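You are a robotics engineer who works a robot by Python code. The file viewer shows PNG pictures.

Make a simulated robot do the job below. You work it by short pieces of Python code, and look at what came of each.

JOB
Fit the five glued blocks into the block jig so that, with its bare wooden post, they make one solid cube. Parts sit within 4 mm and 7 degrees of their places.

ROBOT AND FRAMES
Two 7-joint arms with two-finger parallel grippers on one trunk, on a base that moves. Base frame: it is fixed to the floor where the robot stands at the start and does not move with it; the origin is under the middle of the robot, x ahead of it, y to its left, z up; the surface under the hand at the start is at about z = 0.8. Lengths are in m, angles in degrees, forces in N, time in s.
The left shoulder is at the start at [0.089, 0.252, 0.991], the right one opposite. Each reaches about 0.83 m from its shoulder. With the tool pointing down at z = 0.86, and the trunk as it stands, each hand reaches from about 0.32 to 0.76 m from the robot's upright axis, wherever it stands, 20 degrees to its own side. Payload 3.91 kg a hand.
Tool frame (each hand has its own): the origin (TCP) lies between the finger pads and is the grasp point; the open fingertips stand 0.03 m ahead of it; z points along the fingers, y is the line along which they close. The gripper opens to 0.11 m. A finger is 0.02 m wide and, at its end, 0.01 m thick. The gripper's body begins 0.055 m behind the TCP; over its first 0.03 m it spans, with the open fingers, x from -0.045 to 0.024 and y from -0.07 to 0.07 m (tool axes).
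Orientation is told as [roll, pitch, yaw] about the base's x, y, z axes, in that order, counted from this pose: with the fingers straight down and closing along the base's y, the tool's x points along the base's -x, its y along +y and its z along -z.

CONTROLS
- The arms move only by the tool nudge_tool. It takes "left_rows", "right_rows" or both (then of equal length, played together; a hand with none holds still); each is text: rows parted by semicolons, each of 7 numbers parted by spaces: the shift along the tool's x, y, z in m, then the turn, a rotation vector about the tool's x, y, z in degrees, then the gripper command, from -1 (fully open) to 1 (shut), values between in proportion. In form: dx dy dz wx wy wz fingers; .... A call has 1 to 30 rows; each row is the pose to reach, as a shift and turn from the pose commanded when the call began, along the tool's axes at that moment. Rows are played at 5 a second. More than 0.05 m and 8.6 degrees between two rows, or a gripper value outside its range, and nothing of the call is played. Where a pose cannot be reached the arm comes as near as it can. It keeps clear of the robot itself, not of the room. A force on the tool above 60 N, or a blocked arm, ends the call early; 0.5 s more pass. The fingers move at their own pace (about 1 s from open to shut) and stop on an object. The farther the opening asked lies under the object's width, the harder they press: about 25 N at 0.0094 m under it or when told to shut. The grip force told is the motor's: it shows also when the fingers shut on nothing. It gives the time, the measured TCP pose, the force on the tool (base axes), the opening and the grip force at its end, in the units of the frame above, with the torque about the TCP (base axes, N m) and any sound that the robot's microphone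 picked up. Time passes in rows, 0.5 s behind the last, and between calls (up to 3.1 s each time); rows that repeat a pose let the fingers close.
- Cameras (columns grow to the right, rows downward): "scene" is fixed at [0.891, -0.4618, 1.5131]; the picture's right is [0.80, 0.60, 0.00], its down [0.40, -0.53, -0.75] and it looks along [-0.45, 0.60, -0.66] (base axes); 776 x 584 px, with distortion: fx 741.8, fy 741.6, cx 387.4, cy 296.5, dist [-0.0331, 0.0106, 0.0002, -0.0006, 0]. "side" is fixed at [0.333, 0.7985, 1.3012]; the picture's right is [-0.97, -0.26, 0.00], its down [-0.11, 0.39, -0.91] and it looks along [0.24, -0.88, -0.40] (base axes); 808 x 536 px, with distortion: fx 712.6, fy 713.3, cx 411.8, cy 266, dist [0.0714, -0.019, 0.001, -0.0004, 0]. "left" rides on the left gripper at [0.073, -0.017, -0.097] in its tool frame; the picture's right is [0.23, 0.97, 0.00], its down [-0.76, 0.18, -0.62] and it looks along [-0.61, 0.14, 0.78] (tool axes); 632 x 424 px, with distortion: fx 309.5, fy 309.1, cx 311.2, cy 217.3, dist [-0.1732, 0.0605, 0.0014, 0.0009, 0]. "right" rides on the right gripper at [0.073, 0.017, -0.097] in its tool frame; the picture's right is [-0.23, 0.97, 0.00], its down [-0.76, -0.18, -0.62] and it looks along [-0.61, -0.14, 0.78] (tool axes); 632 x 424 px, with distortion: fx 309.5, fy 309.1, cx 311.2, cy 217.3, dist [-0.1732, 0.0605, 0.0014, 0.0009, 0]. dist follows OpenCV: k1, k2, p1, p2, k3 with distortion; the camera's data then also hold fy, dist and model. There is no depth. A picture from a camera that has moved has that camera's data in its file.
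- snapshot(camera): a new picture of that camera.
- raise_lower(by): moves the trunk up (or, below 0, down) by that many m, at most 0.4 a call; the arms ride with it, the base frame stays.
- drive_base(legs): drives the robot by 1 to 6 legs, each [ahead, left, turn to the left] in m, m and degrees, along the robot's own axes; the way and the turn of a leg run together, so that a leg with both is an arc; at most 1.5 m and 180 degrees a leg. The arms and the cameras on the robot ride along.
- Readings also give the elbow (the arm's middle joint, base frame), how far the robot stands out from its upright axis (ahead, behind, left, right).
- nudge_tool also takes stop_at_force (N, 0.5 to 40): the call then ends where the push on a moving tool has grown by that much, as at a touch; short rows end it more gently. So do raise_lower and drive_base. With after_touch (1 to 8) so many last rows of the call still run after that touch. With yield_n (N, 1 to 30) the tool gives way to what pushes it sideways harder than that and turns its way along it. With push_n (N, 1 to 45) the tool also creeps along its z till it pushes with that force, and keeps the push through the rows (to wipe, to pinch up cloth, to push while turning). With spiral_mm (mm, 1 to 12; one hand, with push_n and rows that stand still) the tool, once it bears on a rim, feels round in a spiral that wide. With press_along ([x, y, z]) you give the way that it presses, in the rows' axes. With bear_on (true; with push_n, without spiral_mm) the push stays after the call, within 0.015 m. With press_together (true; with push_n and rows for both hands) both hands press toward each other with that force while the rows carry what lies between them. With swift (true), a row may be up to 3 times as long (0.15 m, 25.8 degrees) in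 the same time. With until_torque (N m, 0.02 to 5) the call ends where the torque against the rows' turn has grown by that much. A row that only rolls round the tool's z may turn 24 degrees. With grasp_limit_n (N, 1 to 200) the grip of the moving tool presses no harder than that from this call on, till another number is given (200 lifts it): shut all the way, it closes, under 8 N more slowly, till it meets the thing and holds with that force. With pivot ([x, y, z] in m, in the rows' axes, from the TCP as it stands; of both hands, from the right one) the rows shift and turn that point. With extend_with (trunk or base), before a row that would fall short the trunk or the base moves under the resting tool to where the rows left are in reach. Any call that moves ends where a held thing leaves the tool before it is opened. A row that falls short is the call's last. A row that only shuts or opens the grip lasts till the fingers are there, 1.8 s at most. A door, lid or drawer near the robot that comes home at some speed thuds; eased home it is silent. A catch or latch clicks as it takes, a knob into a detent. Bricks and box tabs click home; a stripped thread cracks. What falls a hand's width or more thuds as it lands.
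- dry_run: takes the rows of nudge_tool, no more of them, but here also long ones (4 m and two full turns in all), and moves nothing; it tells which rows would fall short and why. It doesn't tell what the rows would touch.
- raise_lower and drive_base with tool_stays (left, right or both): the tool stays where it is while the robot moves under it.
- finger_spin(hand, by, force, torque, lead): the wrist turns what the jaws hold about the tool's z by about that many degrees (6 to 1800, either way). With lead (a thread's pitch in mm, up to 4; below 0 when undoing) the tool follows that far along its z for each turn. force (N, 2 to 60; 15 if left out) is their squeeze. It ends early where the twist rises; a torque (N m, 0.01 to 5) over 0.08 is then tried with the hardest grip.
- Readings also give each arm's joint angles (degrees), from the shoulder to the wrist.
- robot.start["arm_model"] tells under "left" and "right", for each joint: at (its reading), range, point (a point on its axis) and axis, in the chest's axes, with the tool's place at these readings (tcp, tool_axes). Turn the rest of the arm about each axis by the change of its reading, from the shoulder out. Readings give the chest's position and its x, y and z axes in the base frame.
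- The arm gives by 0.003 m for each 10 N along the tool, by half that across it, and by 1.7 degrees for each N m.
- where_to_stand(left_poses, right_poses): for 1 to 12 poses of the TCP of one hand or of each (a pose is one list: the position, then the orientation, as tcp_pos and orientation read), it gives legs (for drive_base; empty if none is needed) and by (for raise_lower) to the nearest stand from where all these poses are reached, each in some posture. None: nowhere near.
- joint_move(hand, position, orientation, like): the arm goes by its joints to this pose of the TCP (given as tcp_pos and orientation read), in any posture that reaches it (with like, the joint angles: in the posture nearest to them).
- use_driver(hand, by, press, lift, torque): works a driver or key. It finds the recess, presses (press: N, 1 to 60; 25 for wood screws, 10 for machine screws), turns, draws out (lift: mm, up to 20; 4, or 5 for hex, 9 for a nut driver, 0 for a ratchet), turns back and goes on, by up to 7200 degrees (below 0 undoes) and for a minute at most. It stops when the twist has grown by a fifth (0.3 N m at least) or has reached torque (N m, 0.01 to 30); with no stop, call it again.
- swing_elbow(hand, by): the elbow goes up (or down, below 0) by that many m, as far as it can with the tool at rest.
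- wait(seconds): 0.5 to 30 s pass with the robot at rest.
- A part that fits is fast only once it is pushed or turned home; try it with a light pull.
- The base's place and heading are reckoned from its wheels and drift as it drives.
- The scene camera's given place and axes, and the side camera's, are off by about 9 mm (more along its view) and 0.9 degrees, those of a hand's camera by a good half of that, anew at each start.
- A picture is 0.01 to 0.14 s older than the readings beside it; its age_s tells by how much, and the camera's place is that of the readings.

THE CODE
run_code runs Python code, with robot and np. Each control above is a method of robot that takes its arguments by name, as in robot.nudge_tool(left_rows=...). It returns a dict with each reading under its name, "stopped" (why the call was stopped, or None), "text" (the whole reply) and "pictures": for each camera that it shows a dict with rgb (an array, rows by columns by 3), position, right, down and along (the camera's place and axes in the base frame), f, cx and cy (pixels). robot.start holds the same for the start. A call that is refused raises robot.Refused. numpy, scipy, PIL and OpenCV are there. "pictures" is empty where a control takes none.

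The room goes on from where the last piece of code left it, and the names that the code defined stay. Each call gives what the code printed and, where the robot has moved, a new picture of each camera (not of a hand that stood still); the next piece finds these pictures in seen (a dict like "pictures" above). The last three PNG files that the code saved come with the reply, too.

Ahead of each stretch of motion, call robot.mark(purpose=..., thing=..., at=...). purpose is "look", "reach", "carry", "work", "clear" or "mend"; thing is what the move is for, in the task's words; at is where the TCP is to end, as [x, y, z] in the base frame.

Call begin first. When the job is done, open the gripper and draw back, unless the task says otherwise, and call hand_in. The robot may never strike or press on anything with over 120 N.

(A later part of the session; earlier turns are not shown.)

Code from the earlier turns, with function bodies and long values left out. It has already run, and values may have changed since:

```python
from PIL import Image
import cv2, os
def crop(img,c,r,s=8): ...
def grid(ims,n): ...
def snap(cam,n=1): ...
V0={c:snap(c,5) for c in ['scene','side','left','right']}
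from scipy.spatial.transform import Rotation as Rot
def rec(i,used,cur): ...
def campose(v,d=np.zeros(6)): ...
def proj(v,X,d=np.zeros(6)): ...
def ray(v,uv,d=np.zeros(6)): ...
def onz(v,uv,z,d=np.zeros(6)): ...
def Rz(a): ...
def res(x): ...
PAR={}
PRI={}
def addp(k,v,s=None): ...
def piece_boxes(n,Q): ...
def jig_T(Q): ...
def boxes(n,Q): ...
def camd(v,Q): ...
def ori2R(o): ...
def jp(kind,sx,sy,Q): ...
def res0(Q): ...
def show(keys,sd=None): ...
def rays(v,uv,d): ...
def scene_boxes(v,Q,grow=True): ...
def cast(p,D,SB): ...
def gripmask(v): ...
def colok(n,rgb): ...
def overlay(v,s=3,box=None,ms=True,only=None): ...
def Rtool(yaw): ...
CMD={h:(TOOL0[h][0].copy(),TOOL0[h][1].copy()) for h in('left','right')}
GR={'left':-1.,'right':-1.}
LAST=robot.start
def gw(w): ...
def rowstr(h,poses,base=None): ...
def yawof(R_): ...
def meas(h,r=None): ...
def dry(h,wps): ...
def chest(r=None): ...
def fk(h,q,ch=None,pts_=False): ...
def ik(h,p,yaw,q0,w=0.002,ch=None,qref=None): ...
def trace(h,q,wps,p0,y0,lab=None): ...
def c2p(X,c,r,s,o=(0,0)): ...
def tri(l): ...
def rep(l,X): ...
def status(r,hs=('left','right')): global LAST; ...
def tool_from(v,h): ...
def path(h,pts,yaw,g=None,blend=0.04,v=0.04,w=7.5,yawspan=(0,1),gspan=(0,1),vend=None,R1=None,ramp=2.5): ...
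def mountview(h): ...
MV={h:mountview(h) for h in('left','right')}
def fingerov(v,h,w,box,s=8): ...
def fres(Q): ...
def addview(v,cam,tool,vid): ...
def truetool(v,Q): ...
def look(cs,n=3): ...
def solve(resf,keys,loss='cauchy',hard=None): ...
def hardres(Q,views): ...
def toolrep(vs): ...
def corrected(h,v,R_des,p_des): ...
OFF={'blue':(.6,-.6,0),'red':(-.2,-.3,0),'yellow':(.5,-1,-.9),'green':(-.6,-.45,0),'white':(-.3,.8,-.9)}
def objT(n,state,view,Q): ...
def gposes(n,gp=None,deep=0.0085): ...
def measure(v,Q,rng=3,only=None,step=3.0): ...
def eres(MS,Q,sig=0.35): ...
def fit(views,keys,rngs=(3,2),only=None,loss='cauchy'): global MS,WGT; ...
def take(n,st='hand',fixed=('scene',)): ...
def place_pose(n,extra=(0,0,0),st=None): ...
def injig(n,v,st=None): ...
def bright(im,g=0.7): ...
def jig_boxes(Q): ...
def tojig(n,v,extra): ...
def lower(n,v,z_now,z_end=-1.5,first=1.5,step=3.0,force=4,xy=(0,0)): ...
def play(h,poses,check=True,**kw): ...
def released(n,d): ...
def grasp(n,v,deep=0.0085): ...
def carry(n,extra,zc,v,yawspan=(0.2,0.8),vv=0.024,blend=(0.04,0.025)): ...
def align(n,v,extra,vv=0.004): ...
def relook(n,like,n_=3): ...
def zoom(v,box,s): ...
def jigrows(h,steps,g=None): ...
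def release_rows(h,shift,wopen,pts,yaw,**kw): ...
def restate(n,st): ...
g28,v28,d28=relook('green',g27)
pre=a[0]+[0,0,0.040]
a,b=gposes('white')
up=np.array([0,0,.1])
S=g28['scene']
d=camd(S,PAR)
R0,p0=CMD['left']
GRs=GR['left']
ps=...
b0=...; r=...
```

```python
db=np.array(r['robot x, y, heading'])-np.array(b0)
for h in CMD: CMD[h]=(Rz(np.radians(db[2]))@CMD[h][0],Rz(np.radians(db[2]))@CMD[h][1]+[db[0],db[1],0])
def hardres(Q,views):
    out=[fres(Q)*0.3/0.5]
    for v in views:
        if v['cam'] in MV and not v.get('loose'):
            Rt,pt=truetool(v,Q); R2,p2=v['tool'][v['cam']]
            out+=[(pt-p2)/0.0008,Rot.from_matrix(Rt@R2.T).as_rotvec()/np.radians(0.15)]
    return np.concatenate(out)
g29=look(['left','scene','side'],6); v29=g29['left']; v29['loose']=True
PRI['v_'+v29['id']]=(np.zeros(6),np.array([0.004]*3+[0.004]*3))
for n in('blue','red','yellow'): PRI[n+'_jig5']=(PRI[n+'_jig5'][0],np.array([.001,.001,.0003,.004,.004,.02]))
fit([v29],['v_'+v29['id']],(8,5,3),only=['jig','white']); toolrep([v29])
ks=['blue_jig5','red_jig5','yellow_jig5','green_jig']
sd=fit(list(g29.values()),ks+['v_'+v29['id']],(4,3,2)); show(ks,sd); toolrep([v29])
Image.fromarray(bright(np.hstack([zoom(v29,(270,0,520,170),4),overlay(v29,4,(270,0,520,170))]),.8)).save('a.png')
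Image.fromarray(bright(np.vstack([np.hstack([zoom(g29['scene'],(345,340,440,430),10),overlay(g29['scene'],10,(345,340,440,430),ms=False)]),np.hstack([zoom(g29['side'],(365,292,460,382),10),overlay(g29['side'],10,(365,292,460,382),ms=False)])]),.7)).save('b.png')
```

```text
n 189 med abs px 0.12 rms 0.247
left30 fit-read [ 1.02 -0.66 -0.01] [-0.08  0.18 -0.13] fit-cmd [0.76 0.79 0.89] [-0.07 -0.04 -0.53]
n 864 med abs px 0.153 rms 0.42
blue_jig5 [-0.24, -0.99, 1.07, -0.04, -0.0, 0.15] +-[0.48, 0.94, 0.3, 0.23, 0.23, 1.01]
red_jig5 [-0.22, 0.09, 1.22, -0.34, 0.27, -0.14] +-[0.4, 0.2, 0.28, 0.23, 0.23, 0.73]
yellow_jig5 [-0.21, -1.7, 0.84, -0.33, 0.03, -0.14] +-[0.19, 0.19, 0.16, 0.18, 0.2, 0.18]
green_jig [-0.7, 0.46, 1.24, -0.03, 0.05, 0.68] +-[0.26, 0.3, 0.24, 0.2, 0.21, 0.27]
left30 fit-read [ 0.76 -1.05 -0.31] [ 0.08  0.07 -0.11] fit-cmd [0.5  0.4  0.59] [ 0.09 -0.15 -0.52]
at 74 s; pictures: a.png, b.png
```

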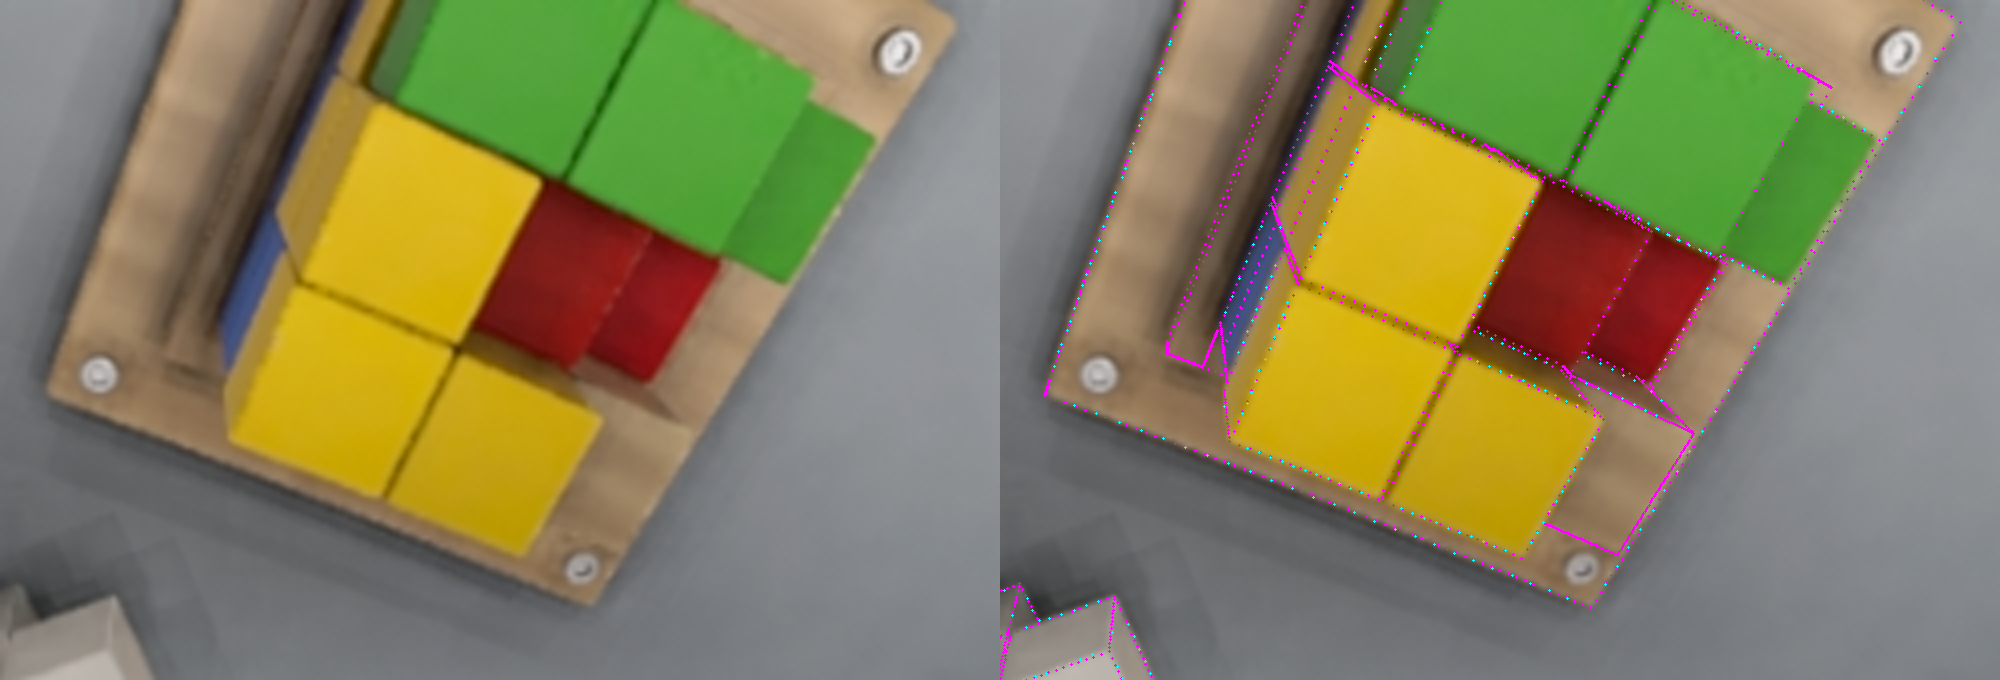

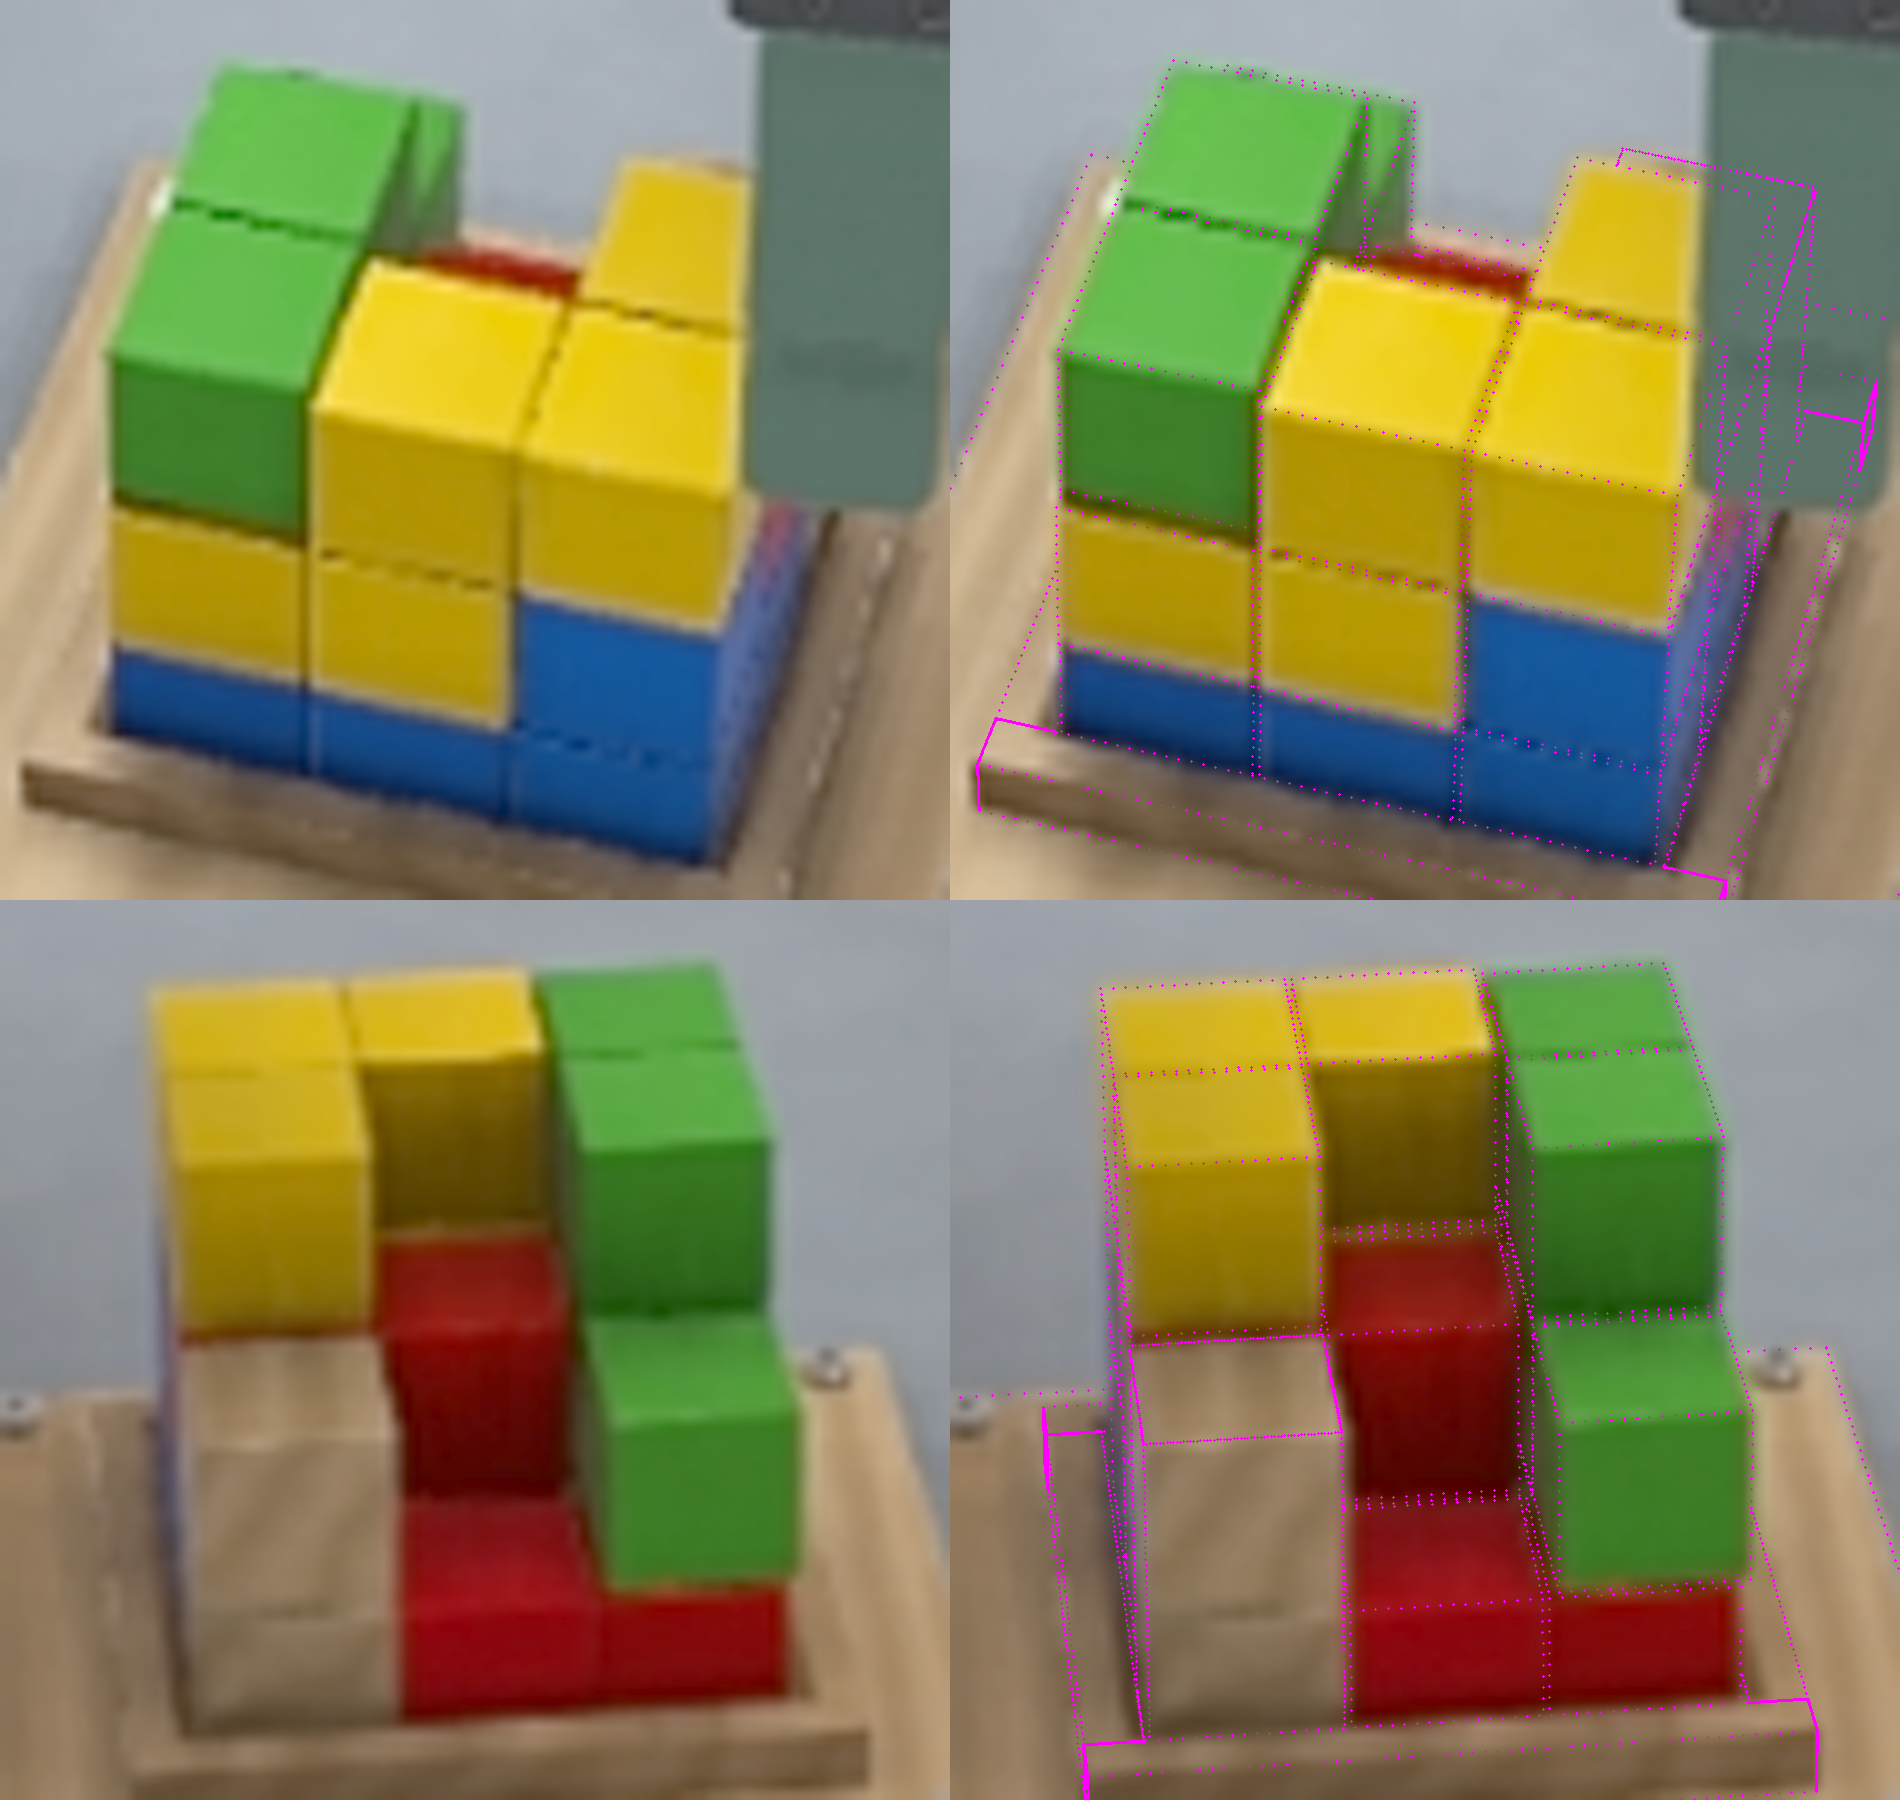

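```python
a,b=gposes('white',deep=0.009); R1,p1=corrected('left',v29,Rtool(a[1]),a[0]); R1=Rtool(a[1]+0.1); print(a,p1)
ps=path('left',[[p1[0],p1[1],0.955],p1],None,gw(0.096),R1=R1,blend=0.045,yawspan=(0,.6),gspan=(0,.4),v=0.024,ramp=3.5)
ps+=[(R1,p1,ps[-1][2]),(R1,p1,1.0)]
print(np.array([[*p_,yawof(R_),g_] for R_,p_,g_ in ps]).round(3).tolist())
robot.mark(purpose='reach',thing='white block',at=p1.round(4).tolist())
r=play('left',ps)
```

```text
(array([0.68781106, 0.02735563, 0.85750011]), np.float64(64.18060433623457)) [0.68731045 0.02695561 0.85690633]
[[0.609, 0.016, 0.971, 30.757, -0.463], [0.617, 0.017, 0.97, 33.13, -0.496], [0.632, 0.019, 0.967, 37.872, -0.564], [0.648, 0.021, 0.963, 44.344, -0.65], [0.663, 0.024, 0.957, 51.056, -0.723], [0.677, 0.025, 0.946, 57.768, -0.745], [0.686, 0.027, 0.927, 63.837, -0.745], [0.687, 0.027, 0.905, 64.281, -0.745], [0.687, 0.027, 0.885, 64.281, -0.745], [0.687, 0.027, 0.869, 64.281, -0.745], [0.687, 0.027, 0.86, 64.281, -0.745], [0.687, 0.027, 0.857, 64.281, -0.745], [0.687, 0.027, 0.857, 64.281, -0.745], [0.687, 0.027, 0.857, 64.281, 1.0]]
t 77.8 stopped None
left [0.6894, 0.028, 0.8586] [0.0, 0.2, 63.7] F [0.9, 0.3, 0.7] T [-0.01, 0.01, -0.02] w 0.0737 25.2 [136.5, 3.3, -100.6, 53.5, 104.5, -88.2, 112.8]
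["left joints allow a turn about the tool's z of: [280.0, -60.0]"]
rows 14 meas-cmd mm [2.09 1.04 1.69] deg [-0.18  0.09 -0.58]
at 78 s; pictures: scene, left, side
```

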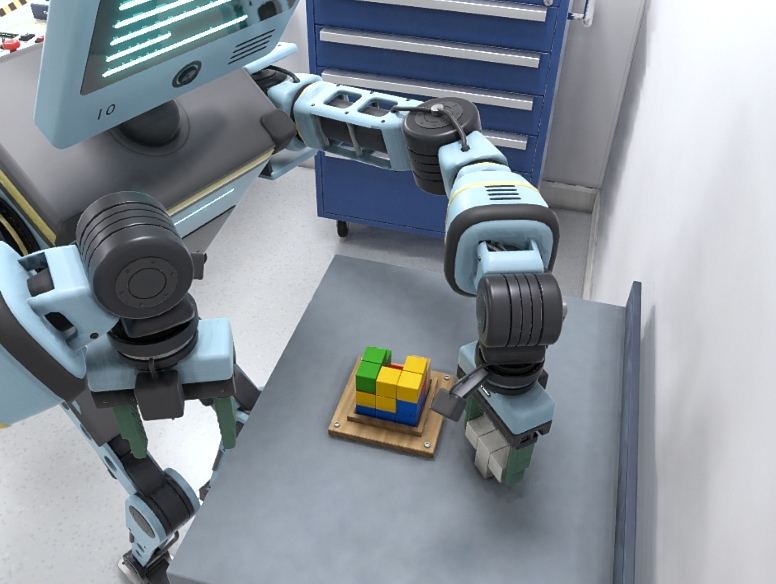

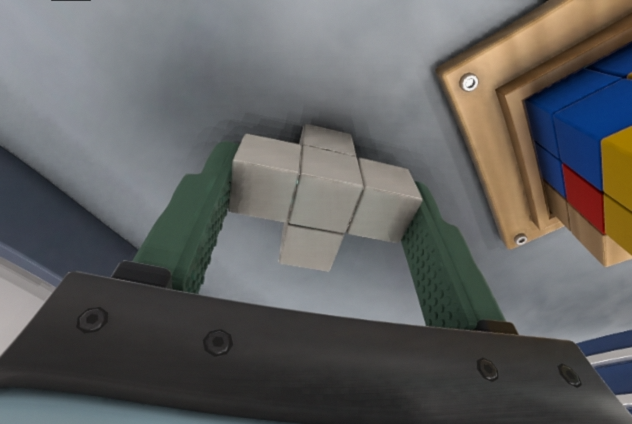

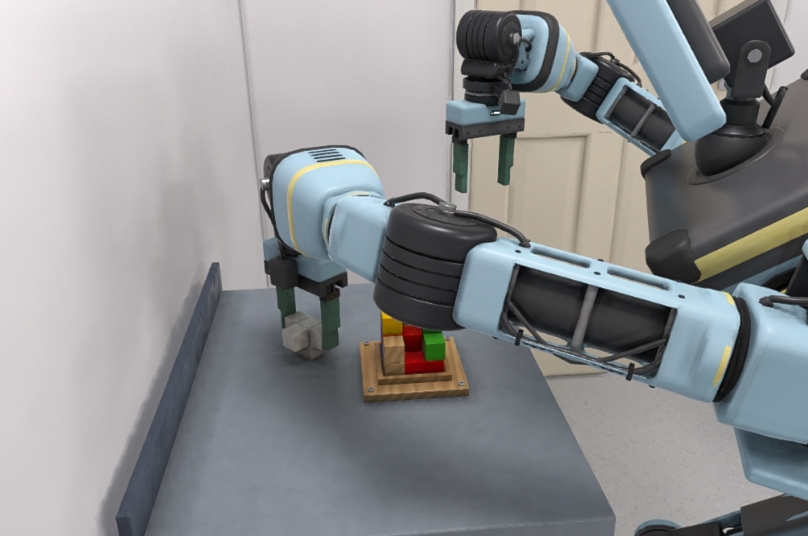

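```python
v30=take('white','hand',fixed=('scene','side'))
Image.fromarray(bright(overlay(v30,5,(200,100,450,290)),.8)).save('a.png')
OFF['white']=(-.4,.9,0.9)
ps,pp=carry('white',(0,3.5,31),0.968,v30,yawspan=(0.12,0.86),vv=0.022,blend=(0.035,0.02))
Rj,pj=jig_T(PAR)
print(np.array([[*((p_-pj)@Rj*1000),yawof(R_)] for R_,p_,_ in ps]).round(0).tolist(),len(ps))
```

```text
n 394 med abs px 0.222 rms 0.648
white_hand [1.28, -0.02, 58.21, -0.14, 0.02, -0.09] +-[0.13, 0.13, 0.12, 0.22, 0.15, 0.15]
left31 fit-read [ 0.34 -0.19 -0.77] [-0.05 -0.04 -0.03] fit-cmd [2.43 0.85 0.93] [-0.23  0.05 -0.61]
moved by grasp [ 1.33 -0.94  0.19] [-0.31 -0.07 -0.6 ]
[[129.0, -57.0, 49.0, 64.0], [129.0, -57.0, 57.0, 64.0], [129.0, -57.0, 70.0, 64.0], [129.0, -57.0, 88.0, 62.0], [129.0, -57.0, 103.0, 55.0], [129.0, -57.0, 117.0, 47.0], [129.0, -57.0, 129.0, 40.0], [127.0, -56.0, 140.0, 33.0], [122.0, -53.0, 149.0, 26.0], [115.0, -48.0, 154.0, 19.0], [107.0, -43.0, 157.0, 12.0], [99.0, -38.0, 158.0, 4.0], [91.0, -32.0, 158.0, -3.0], [83.0, -27.0, 158.0, -10.0], [74.0, -22.0, 158.0, -17.0], [66.0, -16.0, 158.0, -24.0], [57.0, -11.0, 158.0, -31.0], [48.0, -5.0, 158.0, -39.0], [39.0, 1.0, 158.0, -46.0], [28.0, 8.0, 158.0, -53.0], [17.0, 16.0, 158.0, -60.0], [3.0, 24.0, 154.0, -67.0], [-2.0, 28.0, 138.0, -68.0], [-2.0, 28.0, 125.0, -68.0], [-2.0, 28.0, 117.0, -68.0], [-2.0, 28.0, 114.0, -68.0]] 26
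at 78 s; pictures: a.png
```

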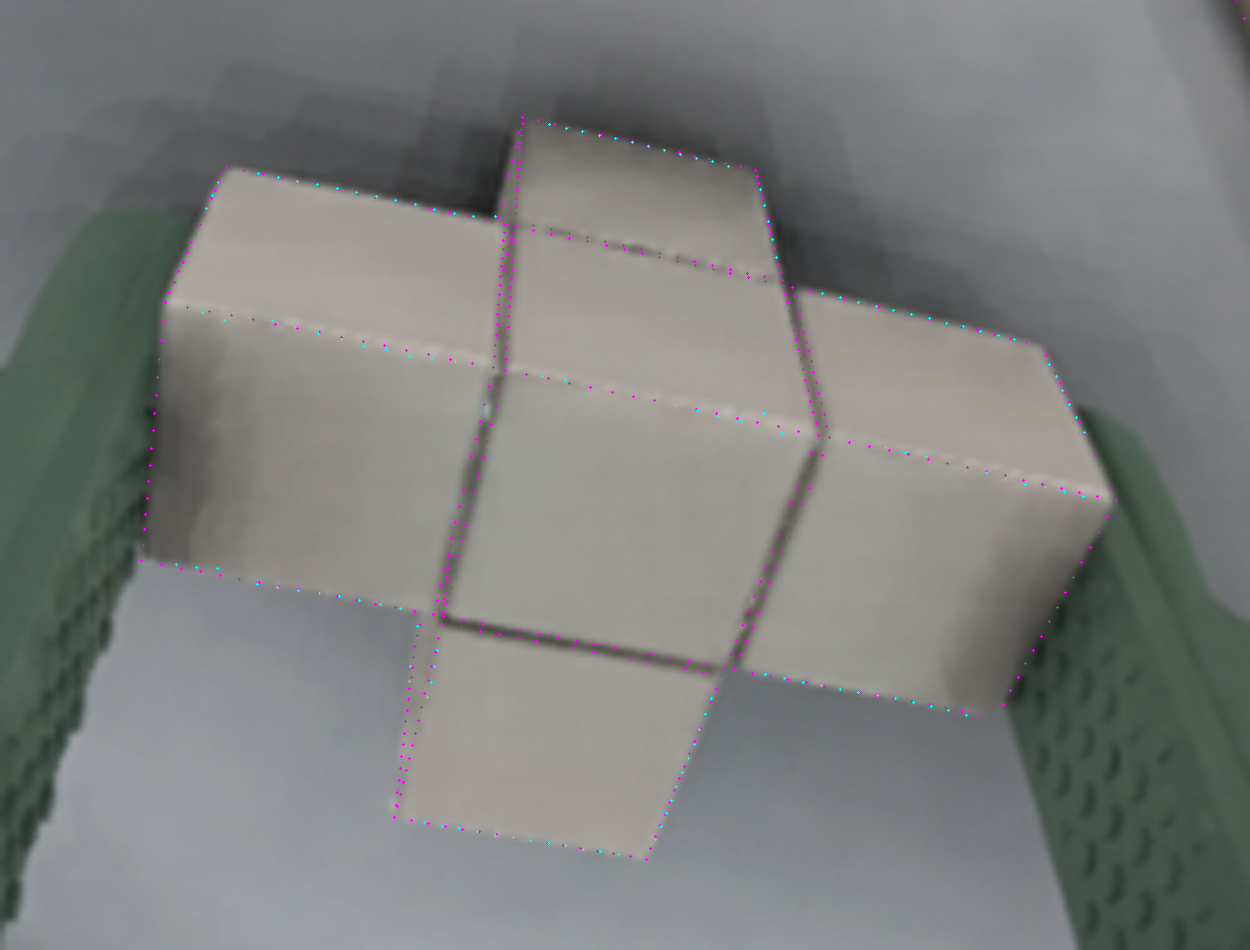

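```python
robot.mark(purpose='carry',thing='white block',at=pp.round(4).tolist())
r=play('left',ps)
```

```text
t 83.5 stopped None
left [0.5346, 0.0612, 0.9258] [0.2, -0.2, -67.9] F [0.3, -0.5, -0.4] T [-0.01, 0.0, -0.02] w 0.0737 25.2 [138.7, 22.9, -85.1, 100.3, 103.3, -97.3, 10.9]
["left joints allow a turn about the tool's z of: [180.0, -170.0]"]
rows 26 meas-cmd mm [0.6  3.48 1.42] deg [-0.11 -0.26 -0.24]
at 83 s; pictures: scene, left, side
```

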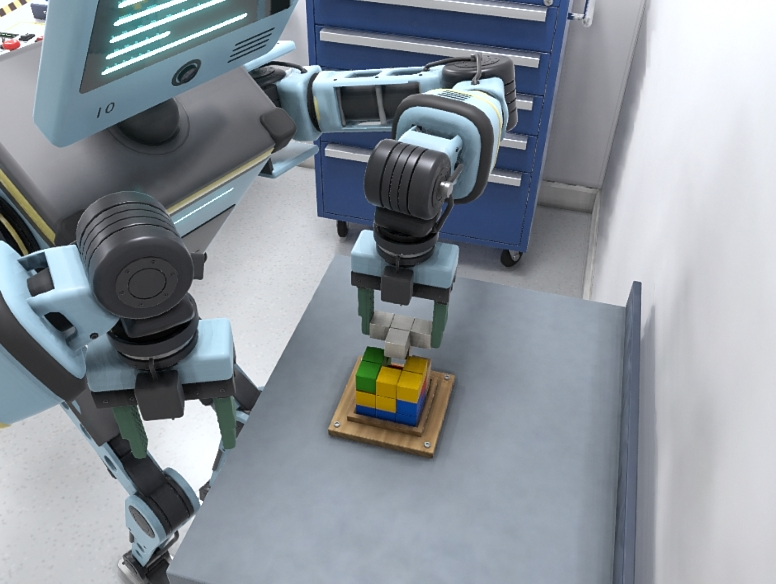

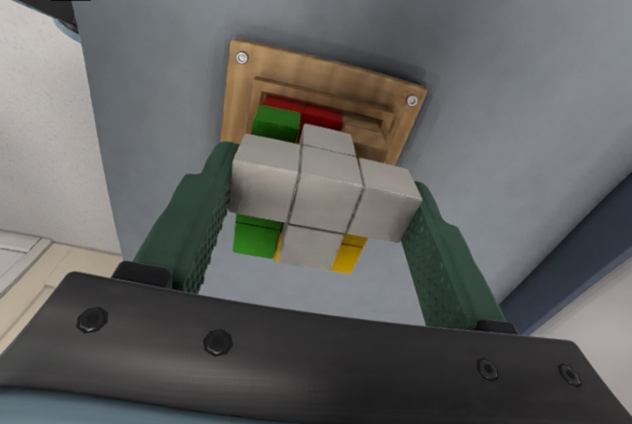

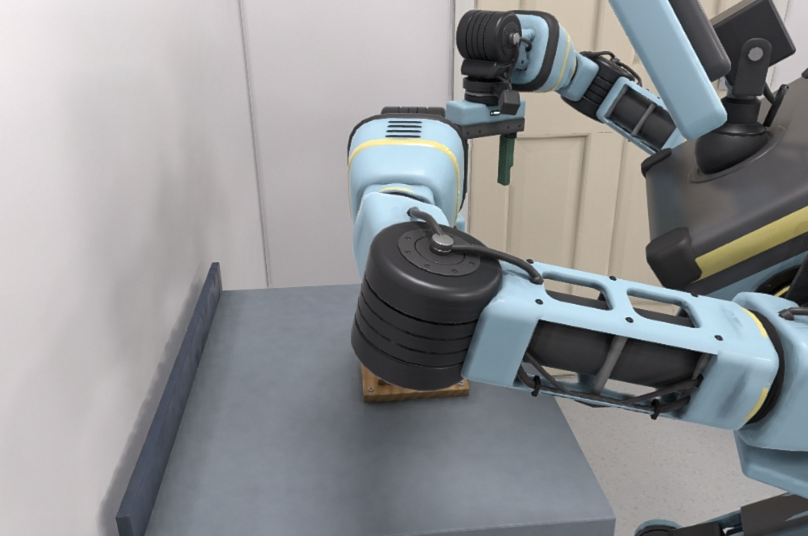

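```python
g31=look(['left','scene'],6); v31=g31['left']; g31['scene']['excl']=[[(345,250),(460,250),(455,305),(345,305)]]
oth=['jig','yellow','red','blue','green']
fit([v31],['v_'+v31['id']],(7,3),only=oth); injig('white',v31)
vs=list(g29.values())+list(v30['grp'].values())+list(g31.values())
ks=['blue_jig5','red_jig5','yellow_jig5','green_jig','white_hand']
sd=fit(vs,ks+['v_'+v['id'] for v in(v29,v30,v31)],(3,2)); show(ks,sd); toolrep([v30,v31]); injig('white',v31)
Image.fromarray(bright(np.hstack([zoom(v31,(210,30,440,285),4),overlay(v31,4,(210,30,440,285))]),.7)).save('a.png')
Image.fromarray(bright(np.hstack([zoom(g31['scene'],(350,305,445,425),9),overlay(g31['scene'],9,(350,305,445,425))]),.8)).save('b.png')
```

```text
n 230 med abs px 0.323 rms 1.127
white in jig: offset mm [-0.06  6.98 32.43] turn deg [-0.14  0.09  0.4 ]
n 1829 med abs px 0.181 rms 0.505
blue_jig5 [-0.26, -1.0, 1.08, -0.05, 0.0, 0.22] +-[0.4, 0.98, 0.3, 0.23, 0.23, 1.02]
red_jig5 [-0.26, 0.08, 1.29, -0.31, 0.28, -0.35] +-[0.27, 0.15, 0.23, 0.22, 0.22, 0.55]
yellow_jig5 [-0.06, -1.58, 0.74, -0.31, -0.02, -0.2] +-[0.14, 0.16, 0.12, 0.18, 0.18, 0.16]
green_jig [-0.67, 0.26, 1.31, -0.04, 0.01, 0.73] +-[0.22, 0.21, 0.15, 0.18, 0.19, 0.16]
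white_hand [1.34, -0.12, 58.21, -0.32, 0.07, -0.19] +-[0.08, 0.09, 0.08, 0.16, 0.1, 0.11]
left31 fit-read [ 0.31 -0.14 -0.78] [-0.05 -0.04 -0.02] fit-cmd [2.4  0.9  0.92] [-0.23  0.04 -0.6 ]
left32 fit-read [ 0.3  -0.09  0.11] [-0.03  0.19  0.06] fit-cmd [0.91 3.39 1.53] [-0.14 -0.08 -0.18]
white in jig: offset mm [-0.14  6.95 32.5 ] turn deg [-0.09  0.31  0.33]
at 83 s; pictures: a.png, b.png
```

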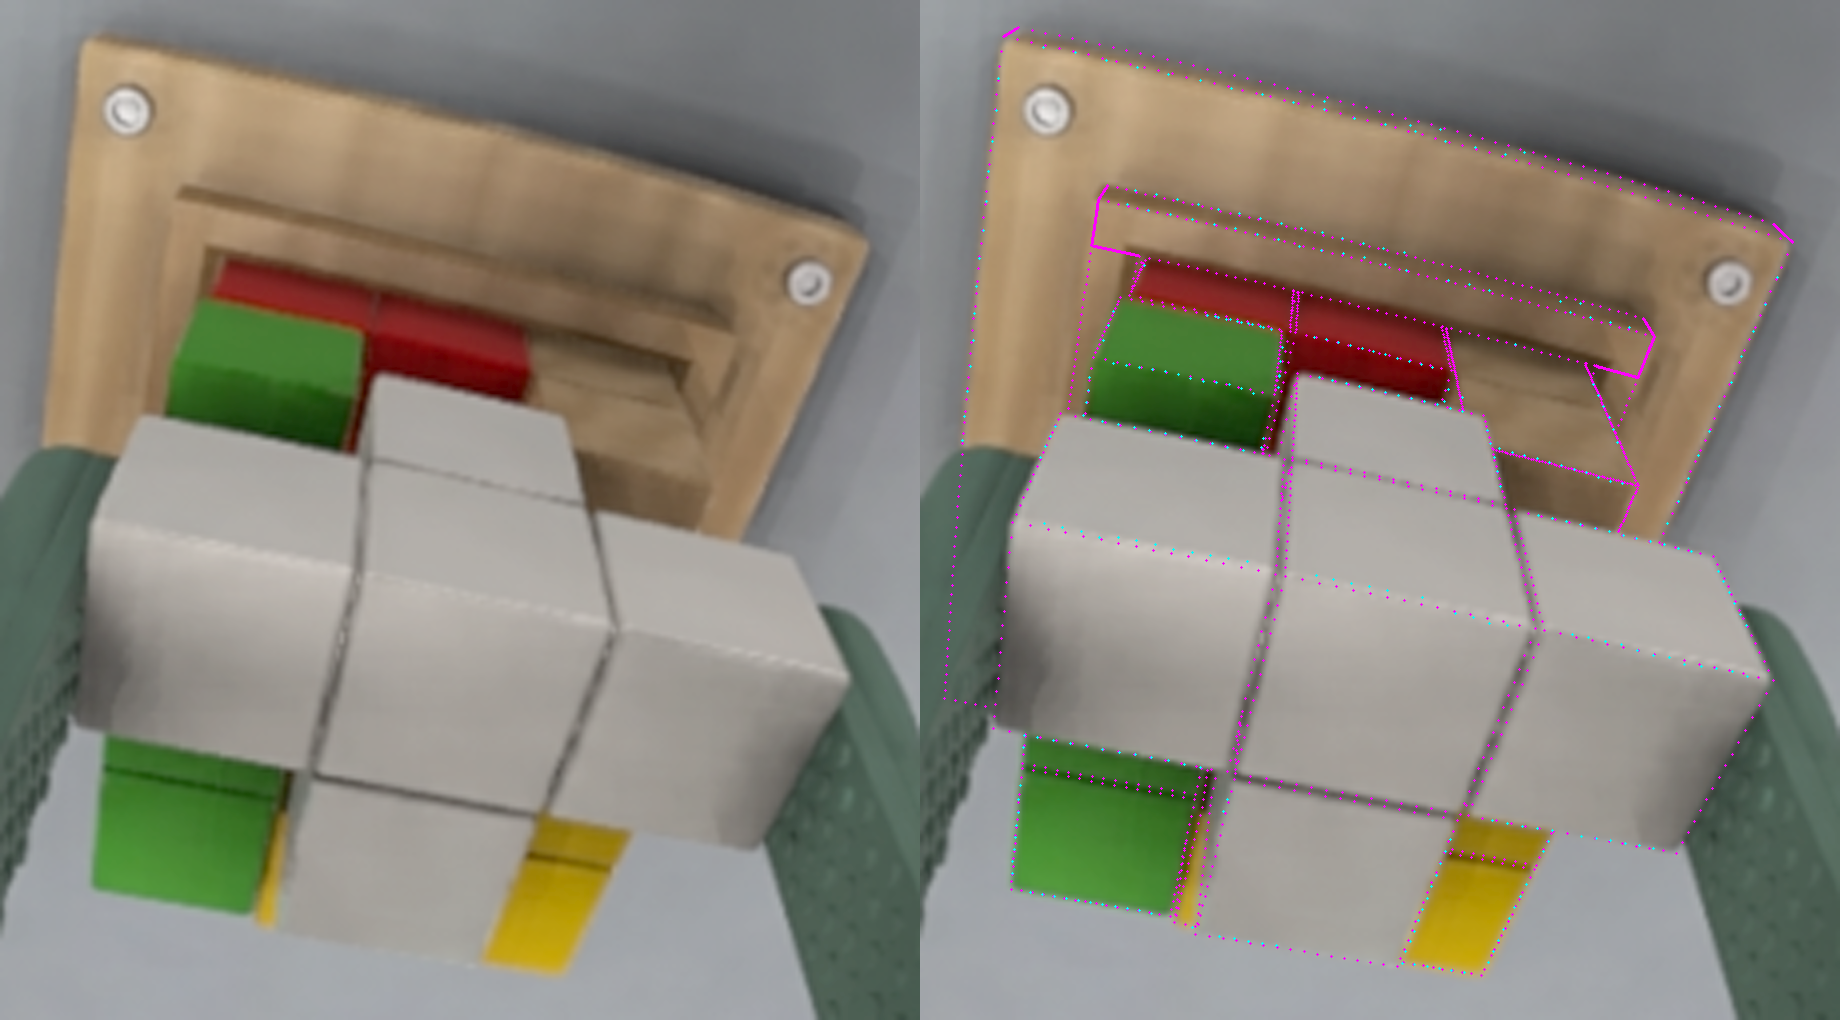

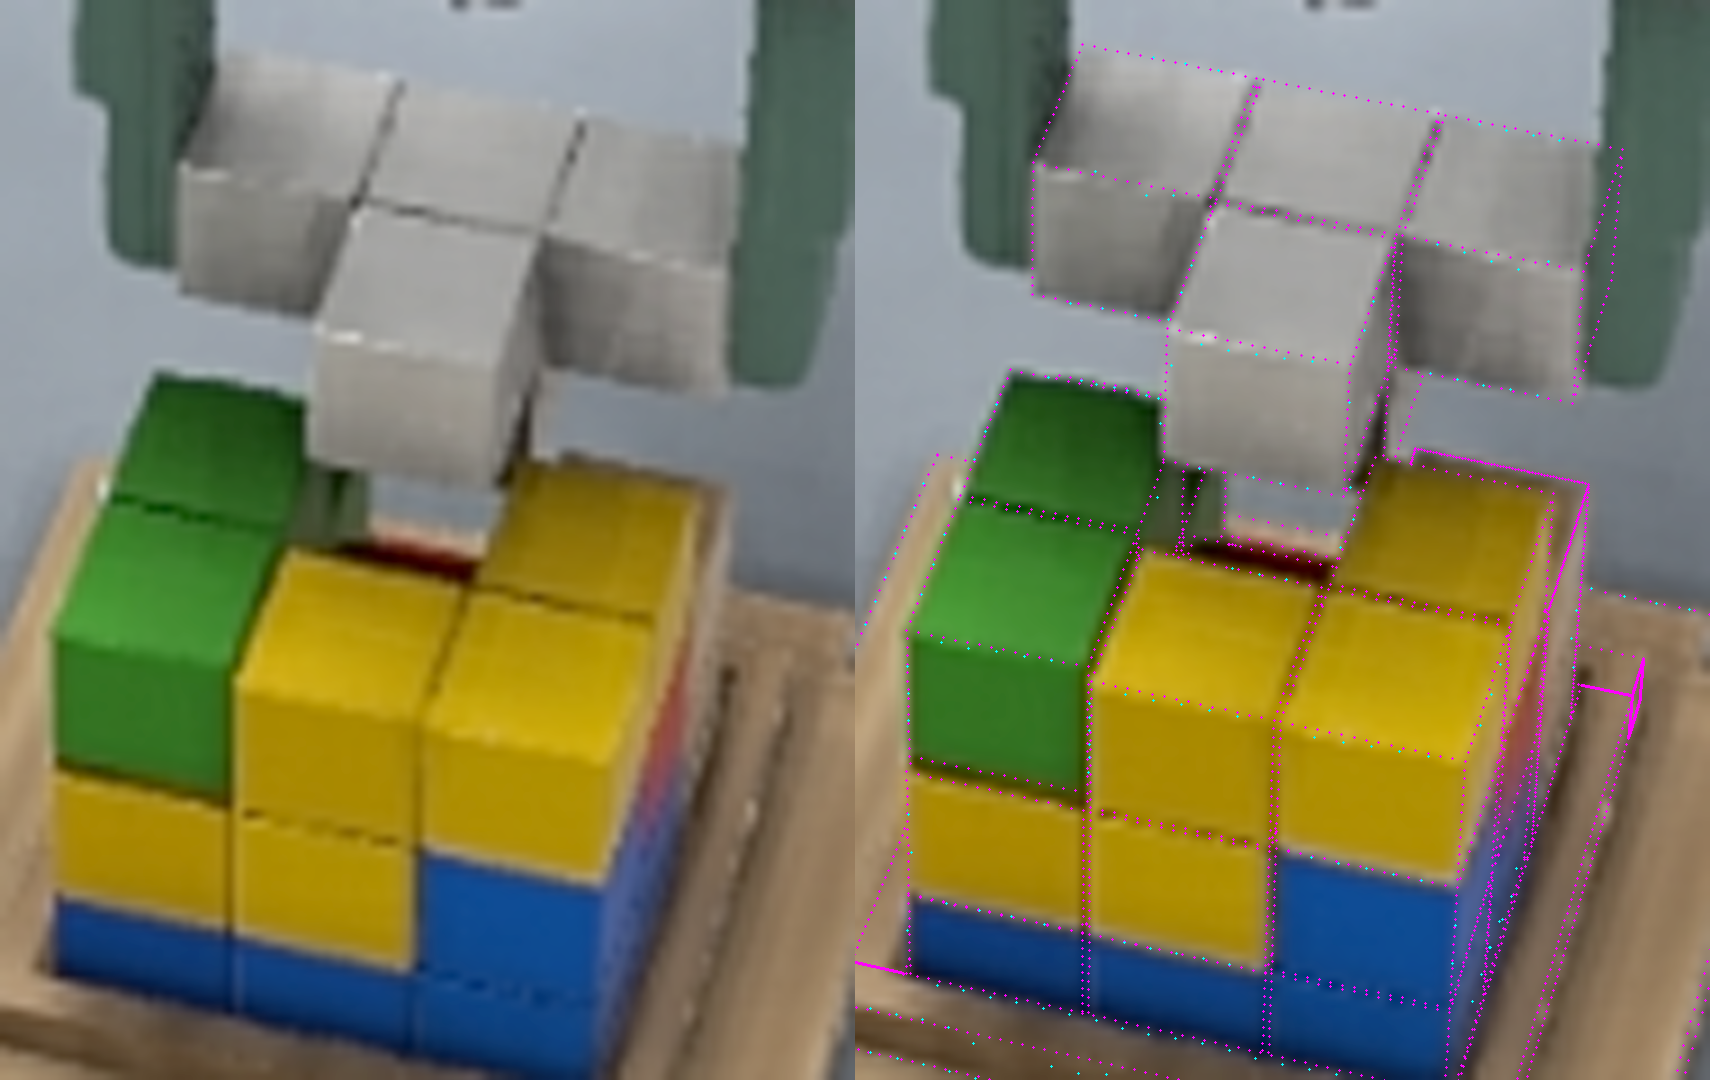

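```python
r=play('left',jigrows('left',[(-.1,-1.5,-1.6,-.05),(-.25,-3.2,-3.6,-.1),(-.3,-3.8,-4.6,-.12)]))
g32,v32,d32=relook('white',g31,5)
```

```text
t 84.3 stopped None
left [0.5366, 0.0569, 0.9195] [-0.1, -0.2, -68.4] F [-0.5, 1.1, -0.5] T [0.02, -0.01, 0.01] w 0.0737 24.3 [138.1, 22.2, -85.3, 99.8, 102.7, -96.9, 10.4]
["left joints allow a turn about the tool's z of: [180.0, -170.0]"]
rows 3 meas-cmd mm [ 1.48  2.82 -0.28] deg [-0.22  0.02 -0.62]
n 188 med abs px 0.2 rms 1.026
n 526 med abs px 0.179 rms 0.58
left33 fit-read [ 0.22 -0.01  0.77] [ 0.05 -0.04  0.05] fit-cmd [1.71 2.81 0.49] [-0.17 -0.02 -0.57]
white in jig: offset mm [ 0.05  2.32 26.86] turn deg [-0.09  0.36 -0.18]
at 84 s; pictures: scene, left, side
```

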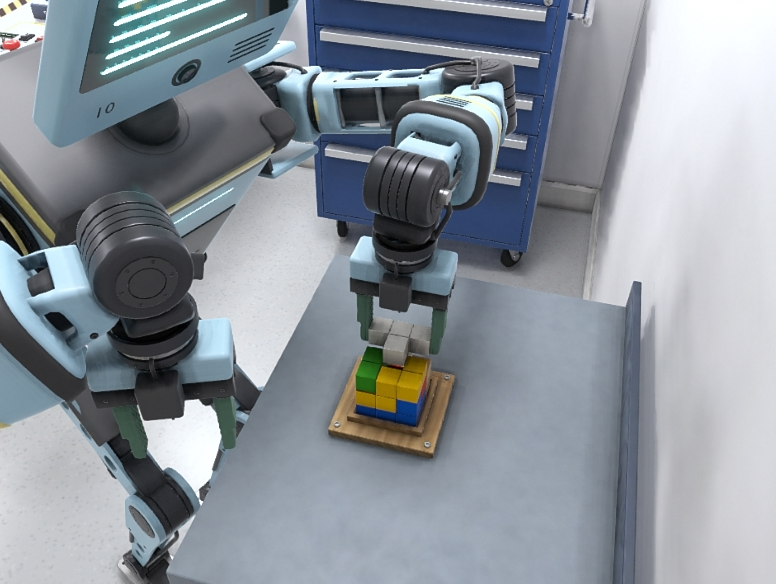

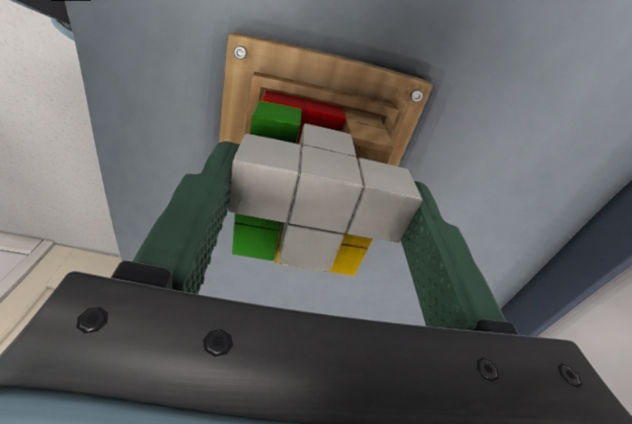

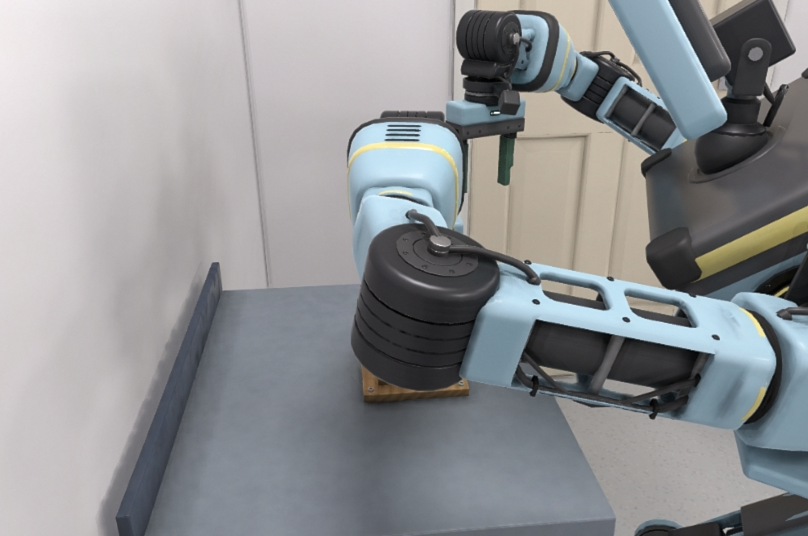

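```python
st=[(-.4,0,-.2),(-.4,0,-.8),(-.4,0,-2.8),(-.4,0,-6),(-.4,-.2,-9.5),(-.4,-.6,-13),(-.4,-1.1,-16.5),(-.4,-1.5,-20),(-.4,-1.6,-23),(-.4,-1.6,-25.5),(-.4,-1.6,-28)]
robot.mark(purpose='carry',thing='white block',at=place_pose('white')[1].round(4).tolist())
r=play('left',jigrows('left',st),stop_at_force=4)
g32['scene']['excl']=[[(345,250),(460,250),(455,325),(345,325)]]
g33,v33,d33=relook('white',g32,4)
```

```text
t 87.3 stopped stopped in row 11 (left hand): the force on the tool changed by as much as was asked; the commanded pose now lies on the row's line, as far along as the tool got
left [0.5365, 0.0549, 0.8946] [-0.1, -0.1, -68.4] F [1.0, -0.7, -0.2] T [-0.01, 0.01, -0.04] w 0.0737 25.2 [135.6, 22.0, -86.5, 100.9, 100.1, -95.1, 11.1]
["left joints allow a turn about the tool's z of: [180.0, -160.0]", "stopped in row 11 (left hand): the force on the tool changed by as much as was asked; the commanded pose now lies on the row's line, as far along as the tool got"]
rows 11 meas-cmd mm [1.16 2.46 2.82] deg [-0.13  0.06 -0.62]
n 176 med abs px 0.28 rms 1.019
n 450 med abs px 0.243 rms 0.597
left34 fit-read [ 0.28 -1.25 -0.06] [ 0.04 -0.05  0.13] fit-cmd [ 1.44  1.2  -0.05] [-0.09  0.   -0.49]
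white in jig: offset mm [-1.19 -0.6   1.13] turn deg [-0.01  0.36 -0.1 ]
at 87 s; pictures: scene, left, side
```

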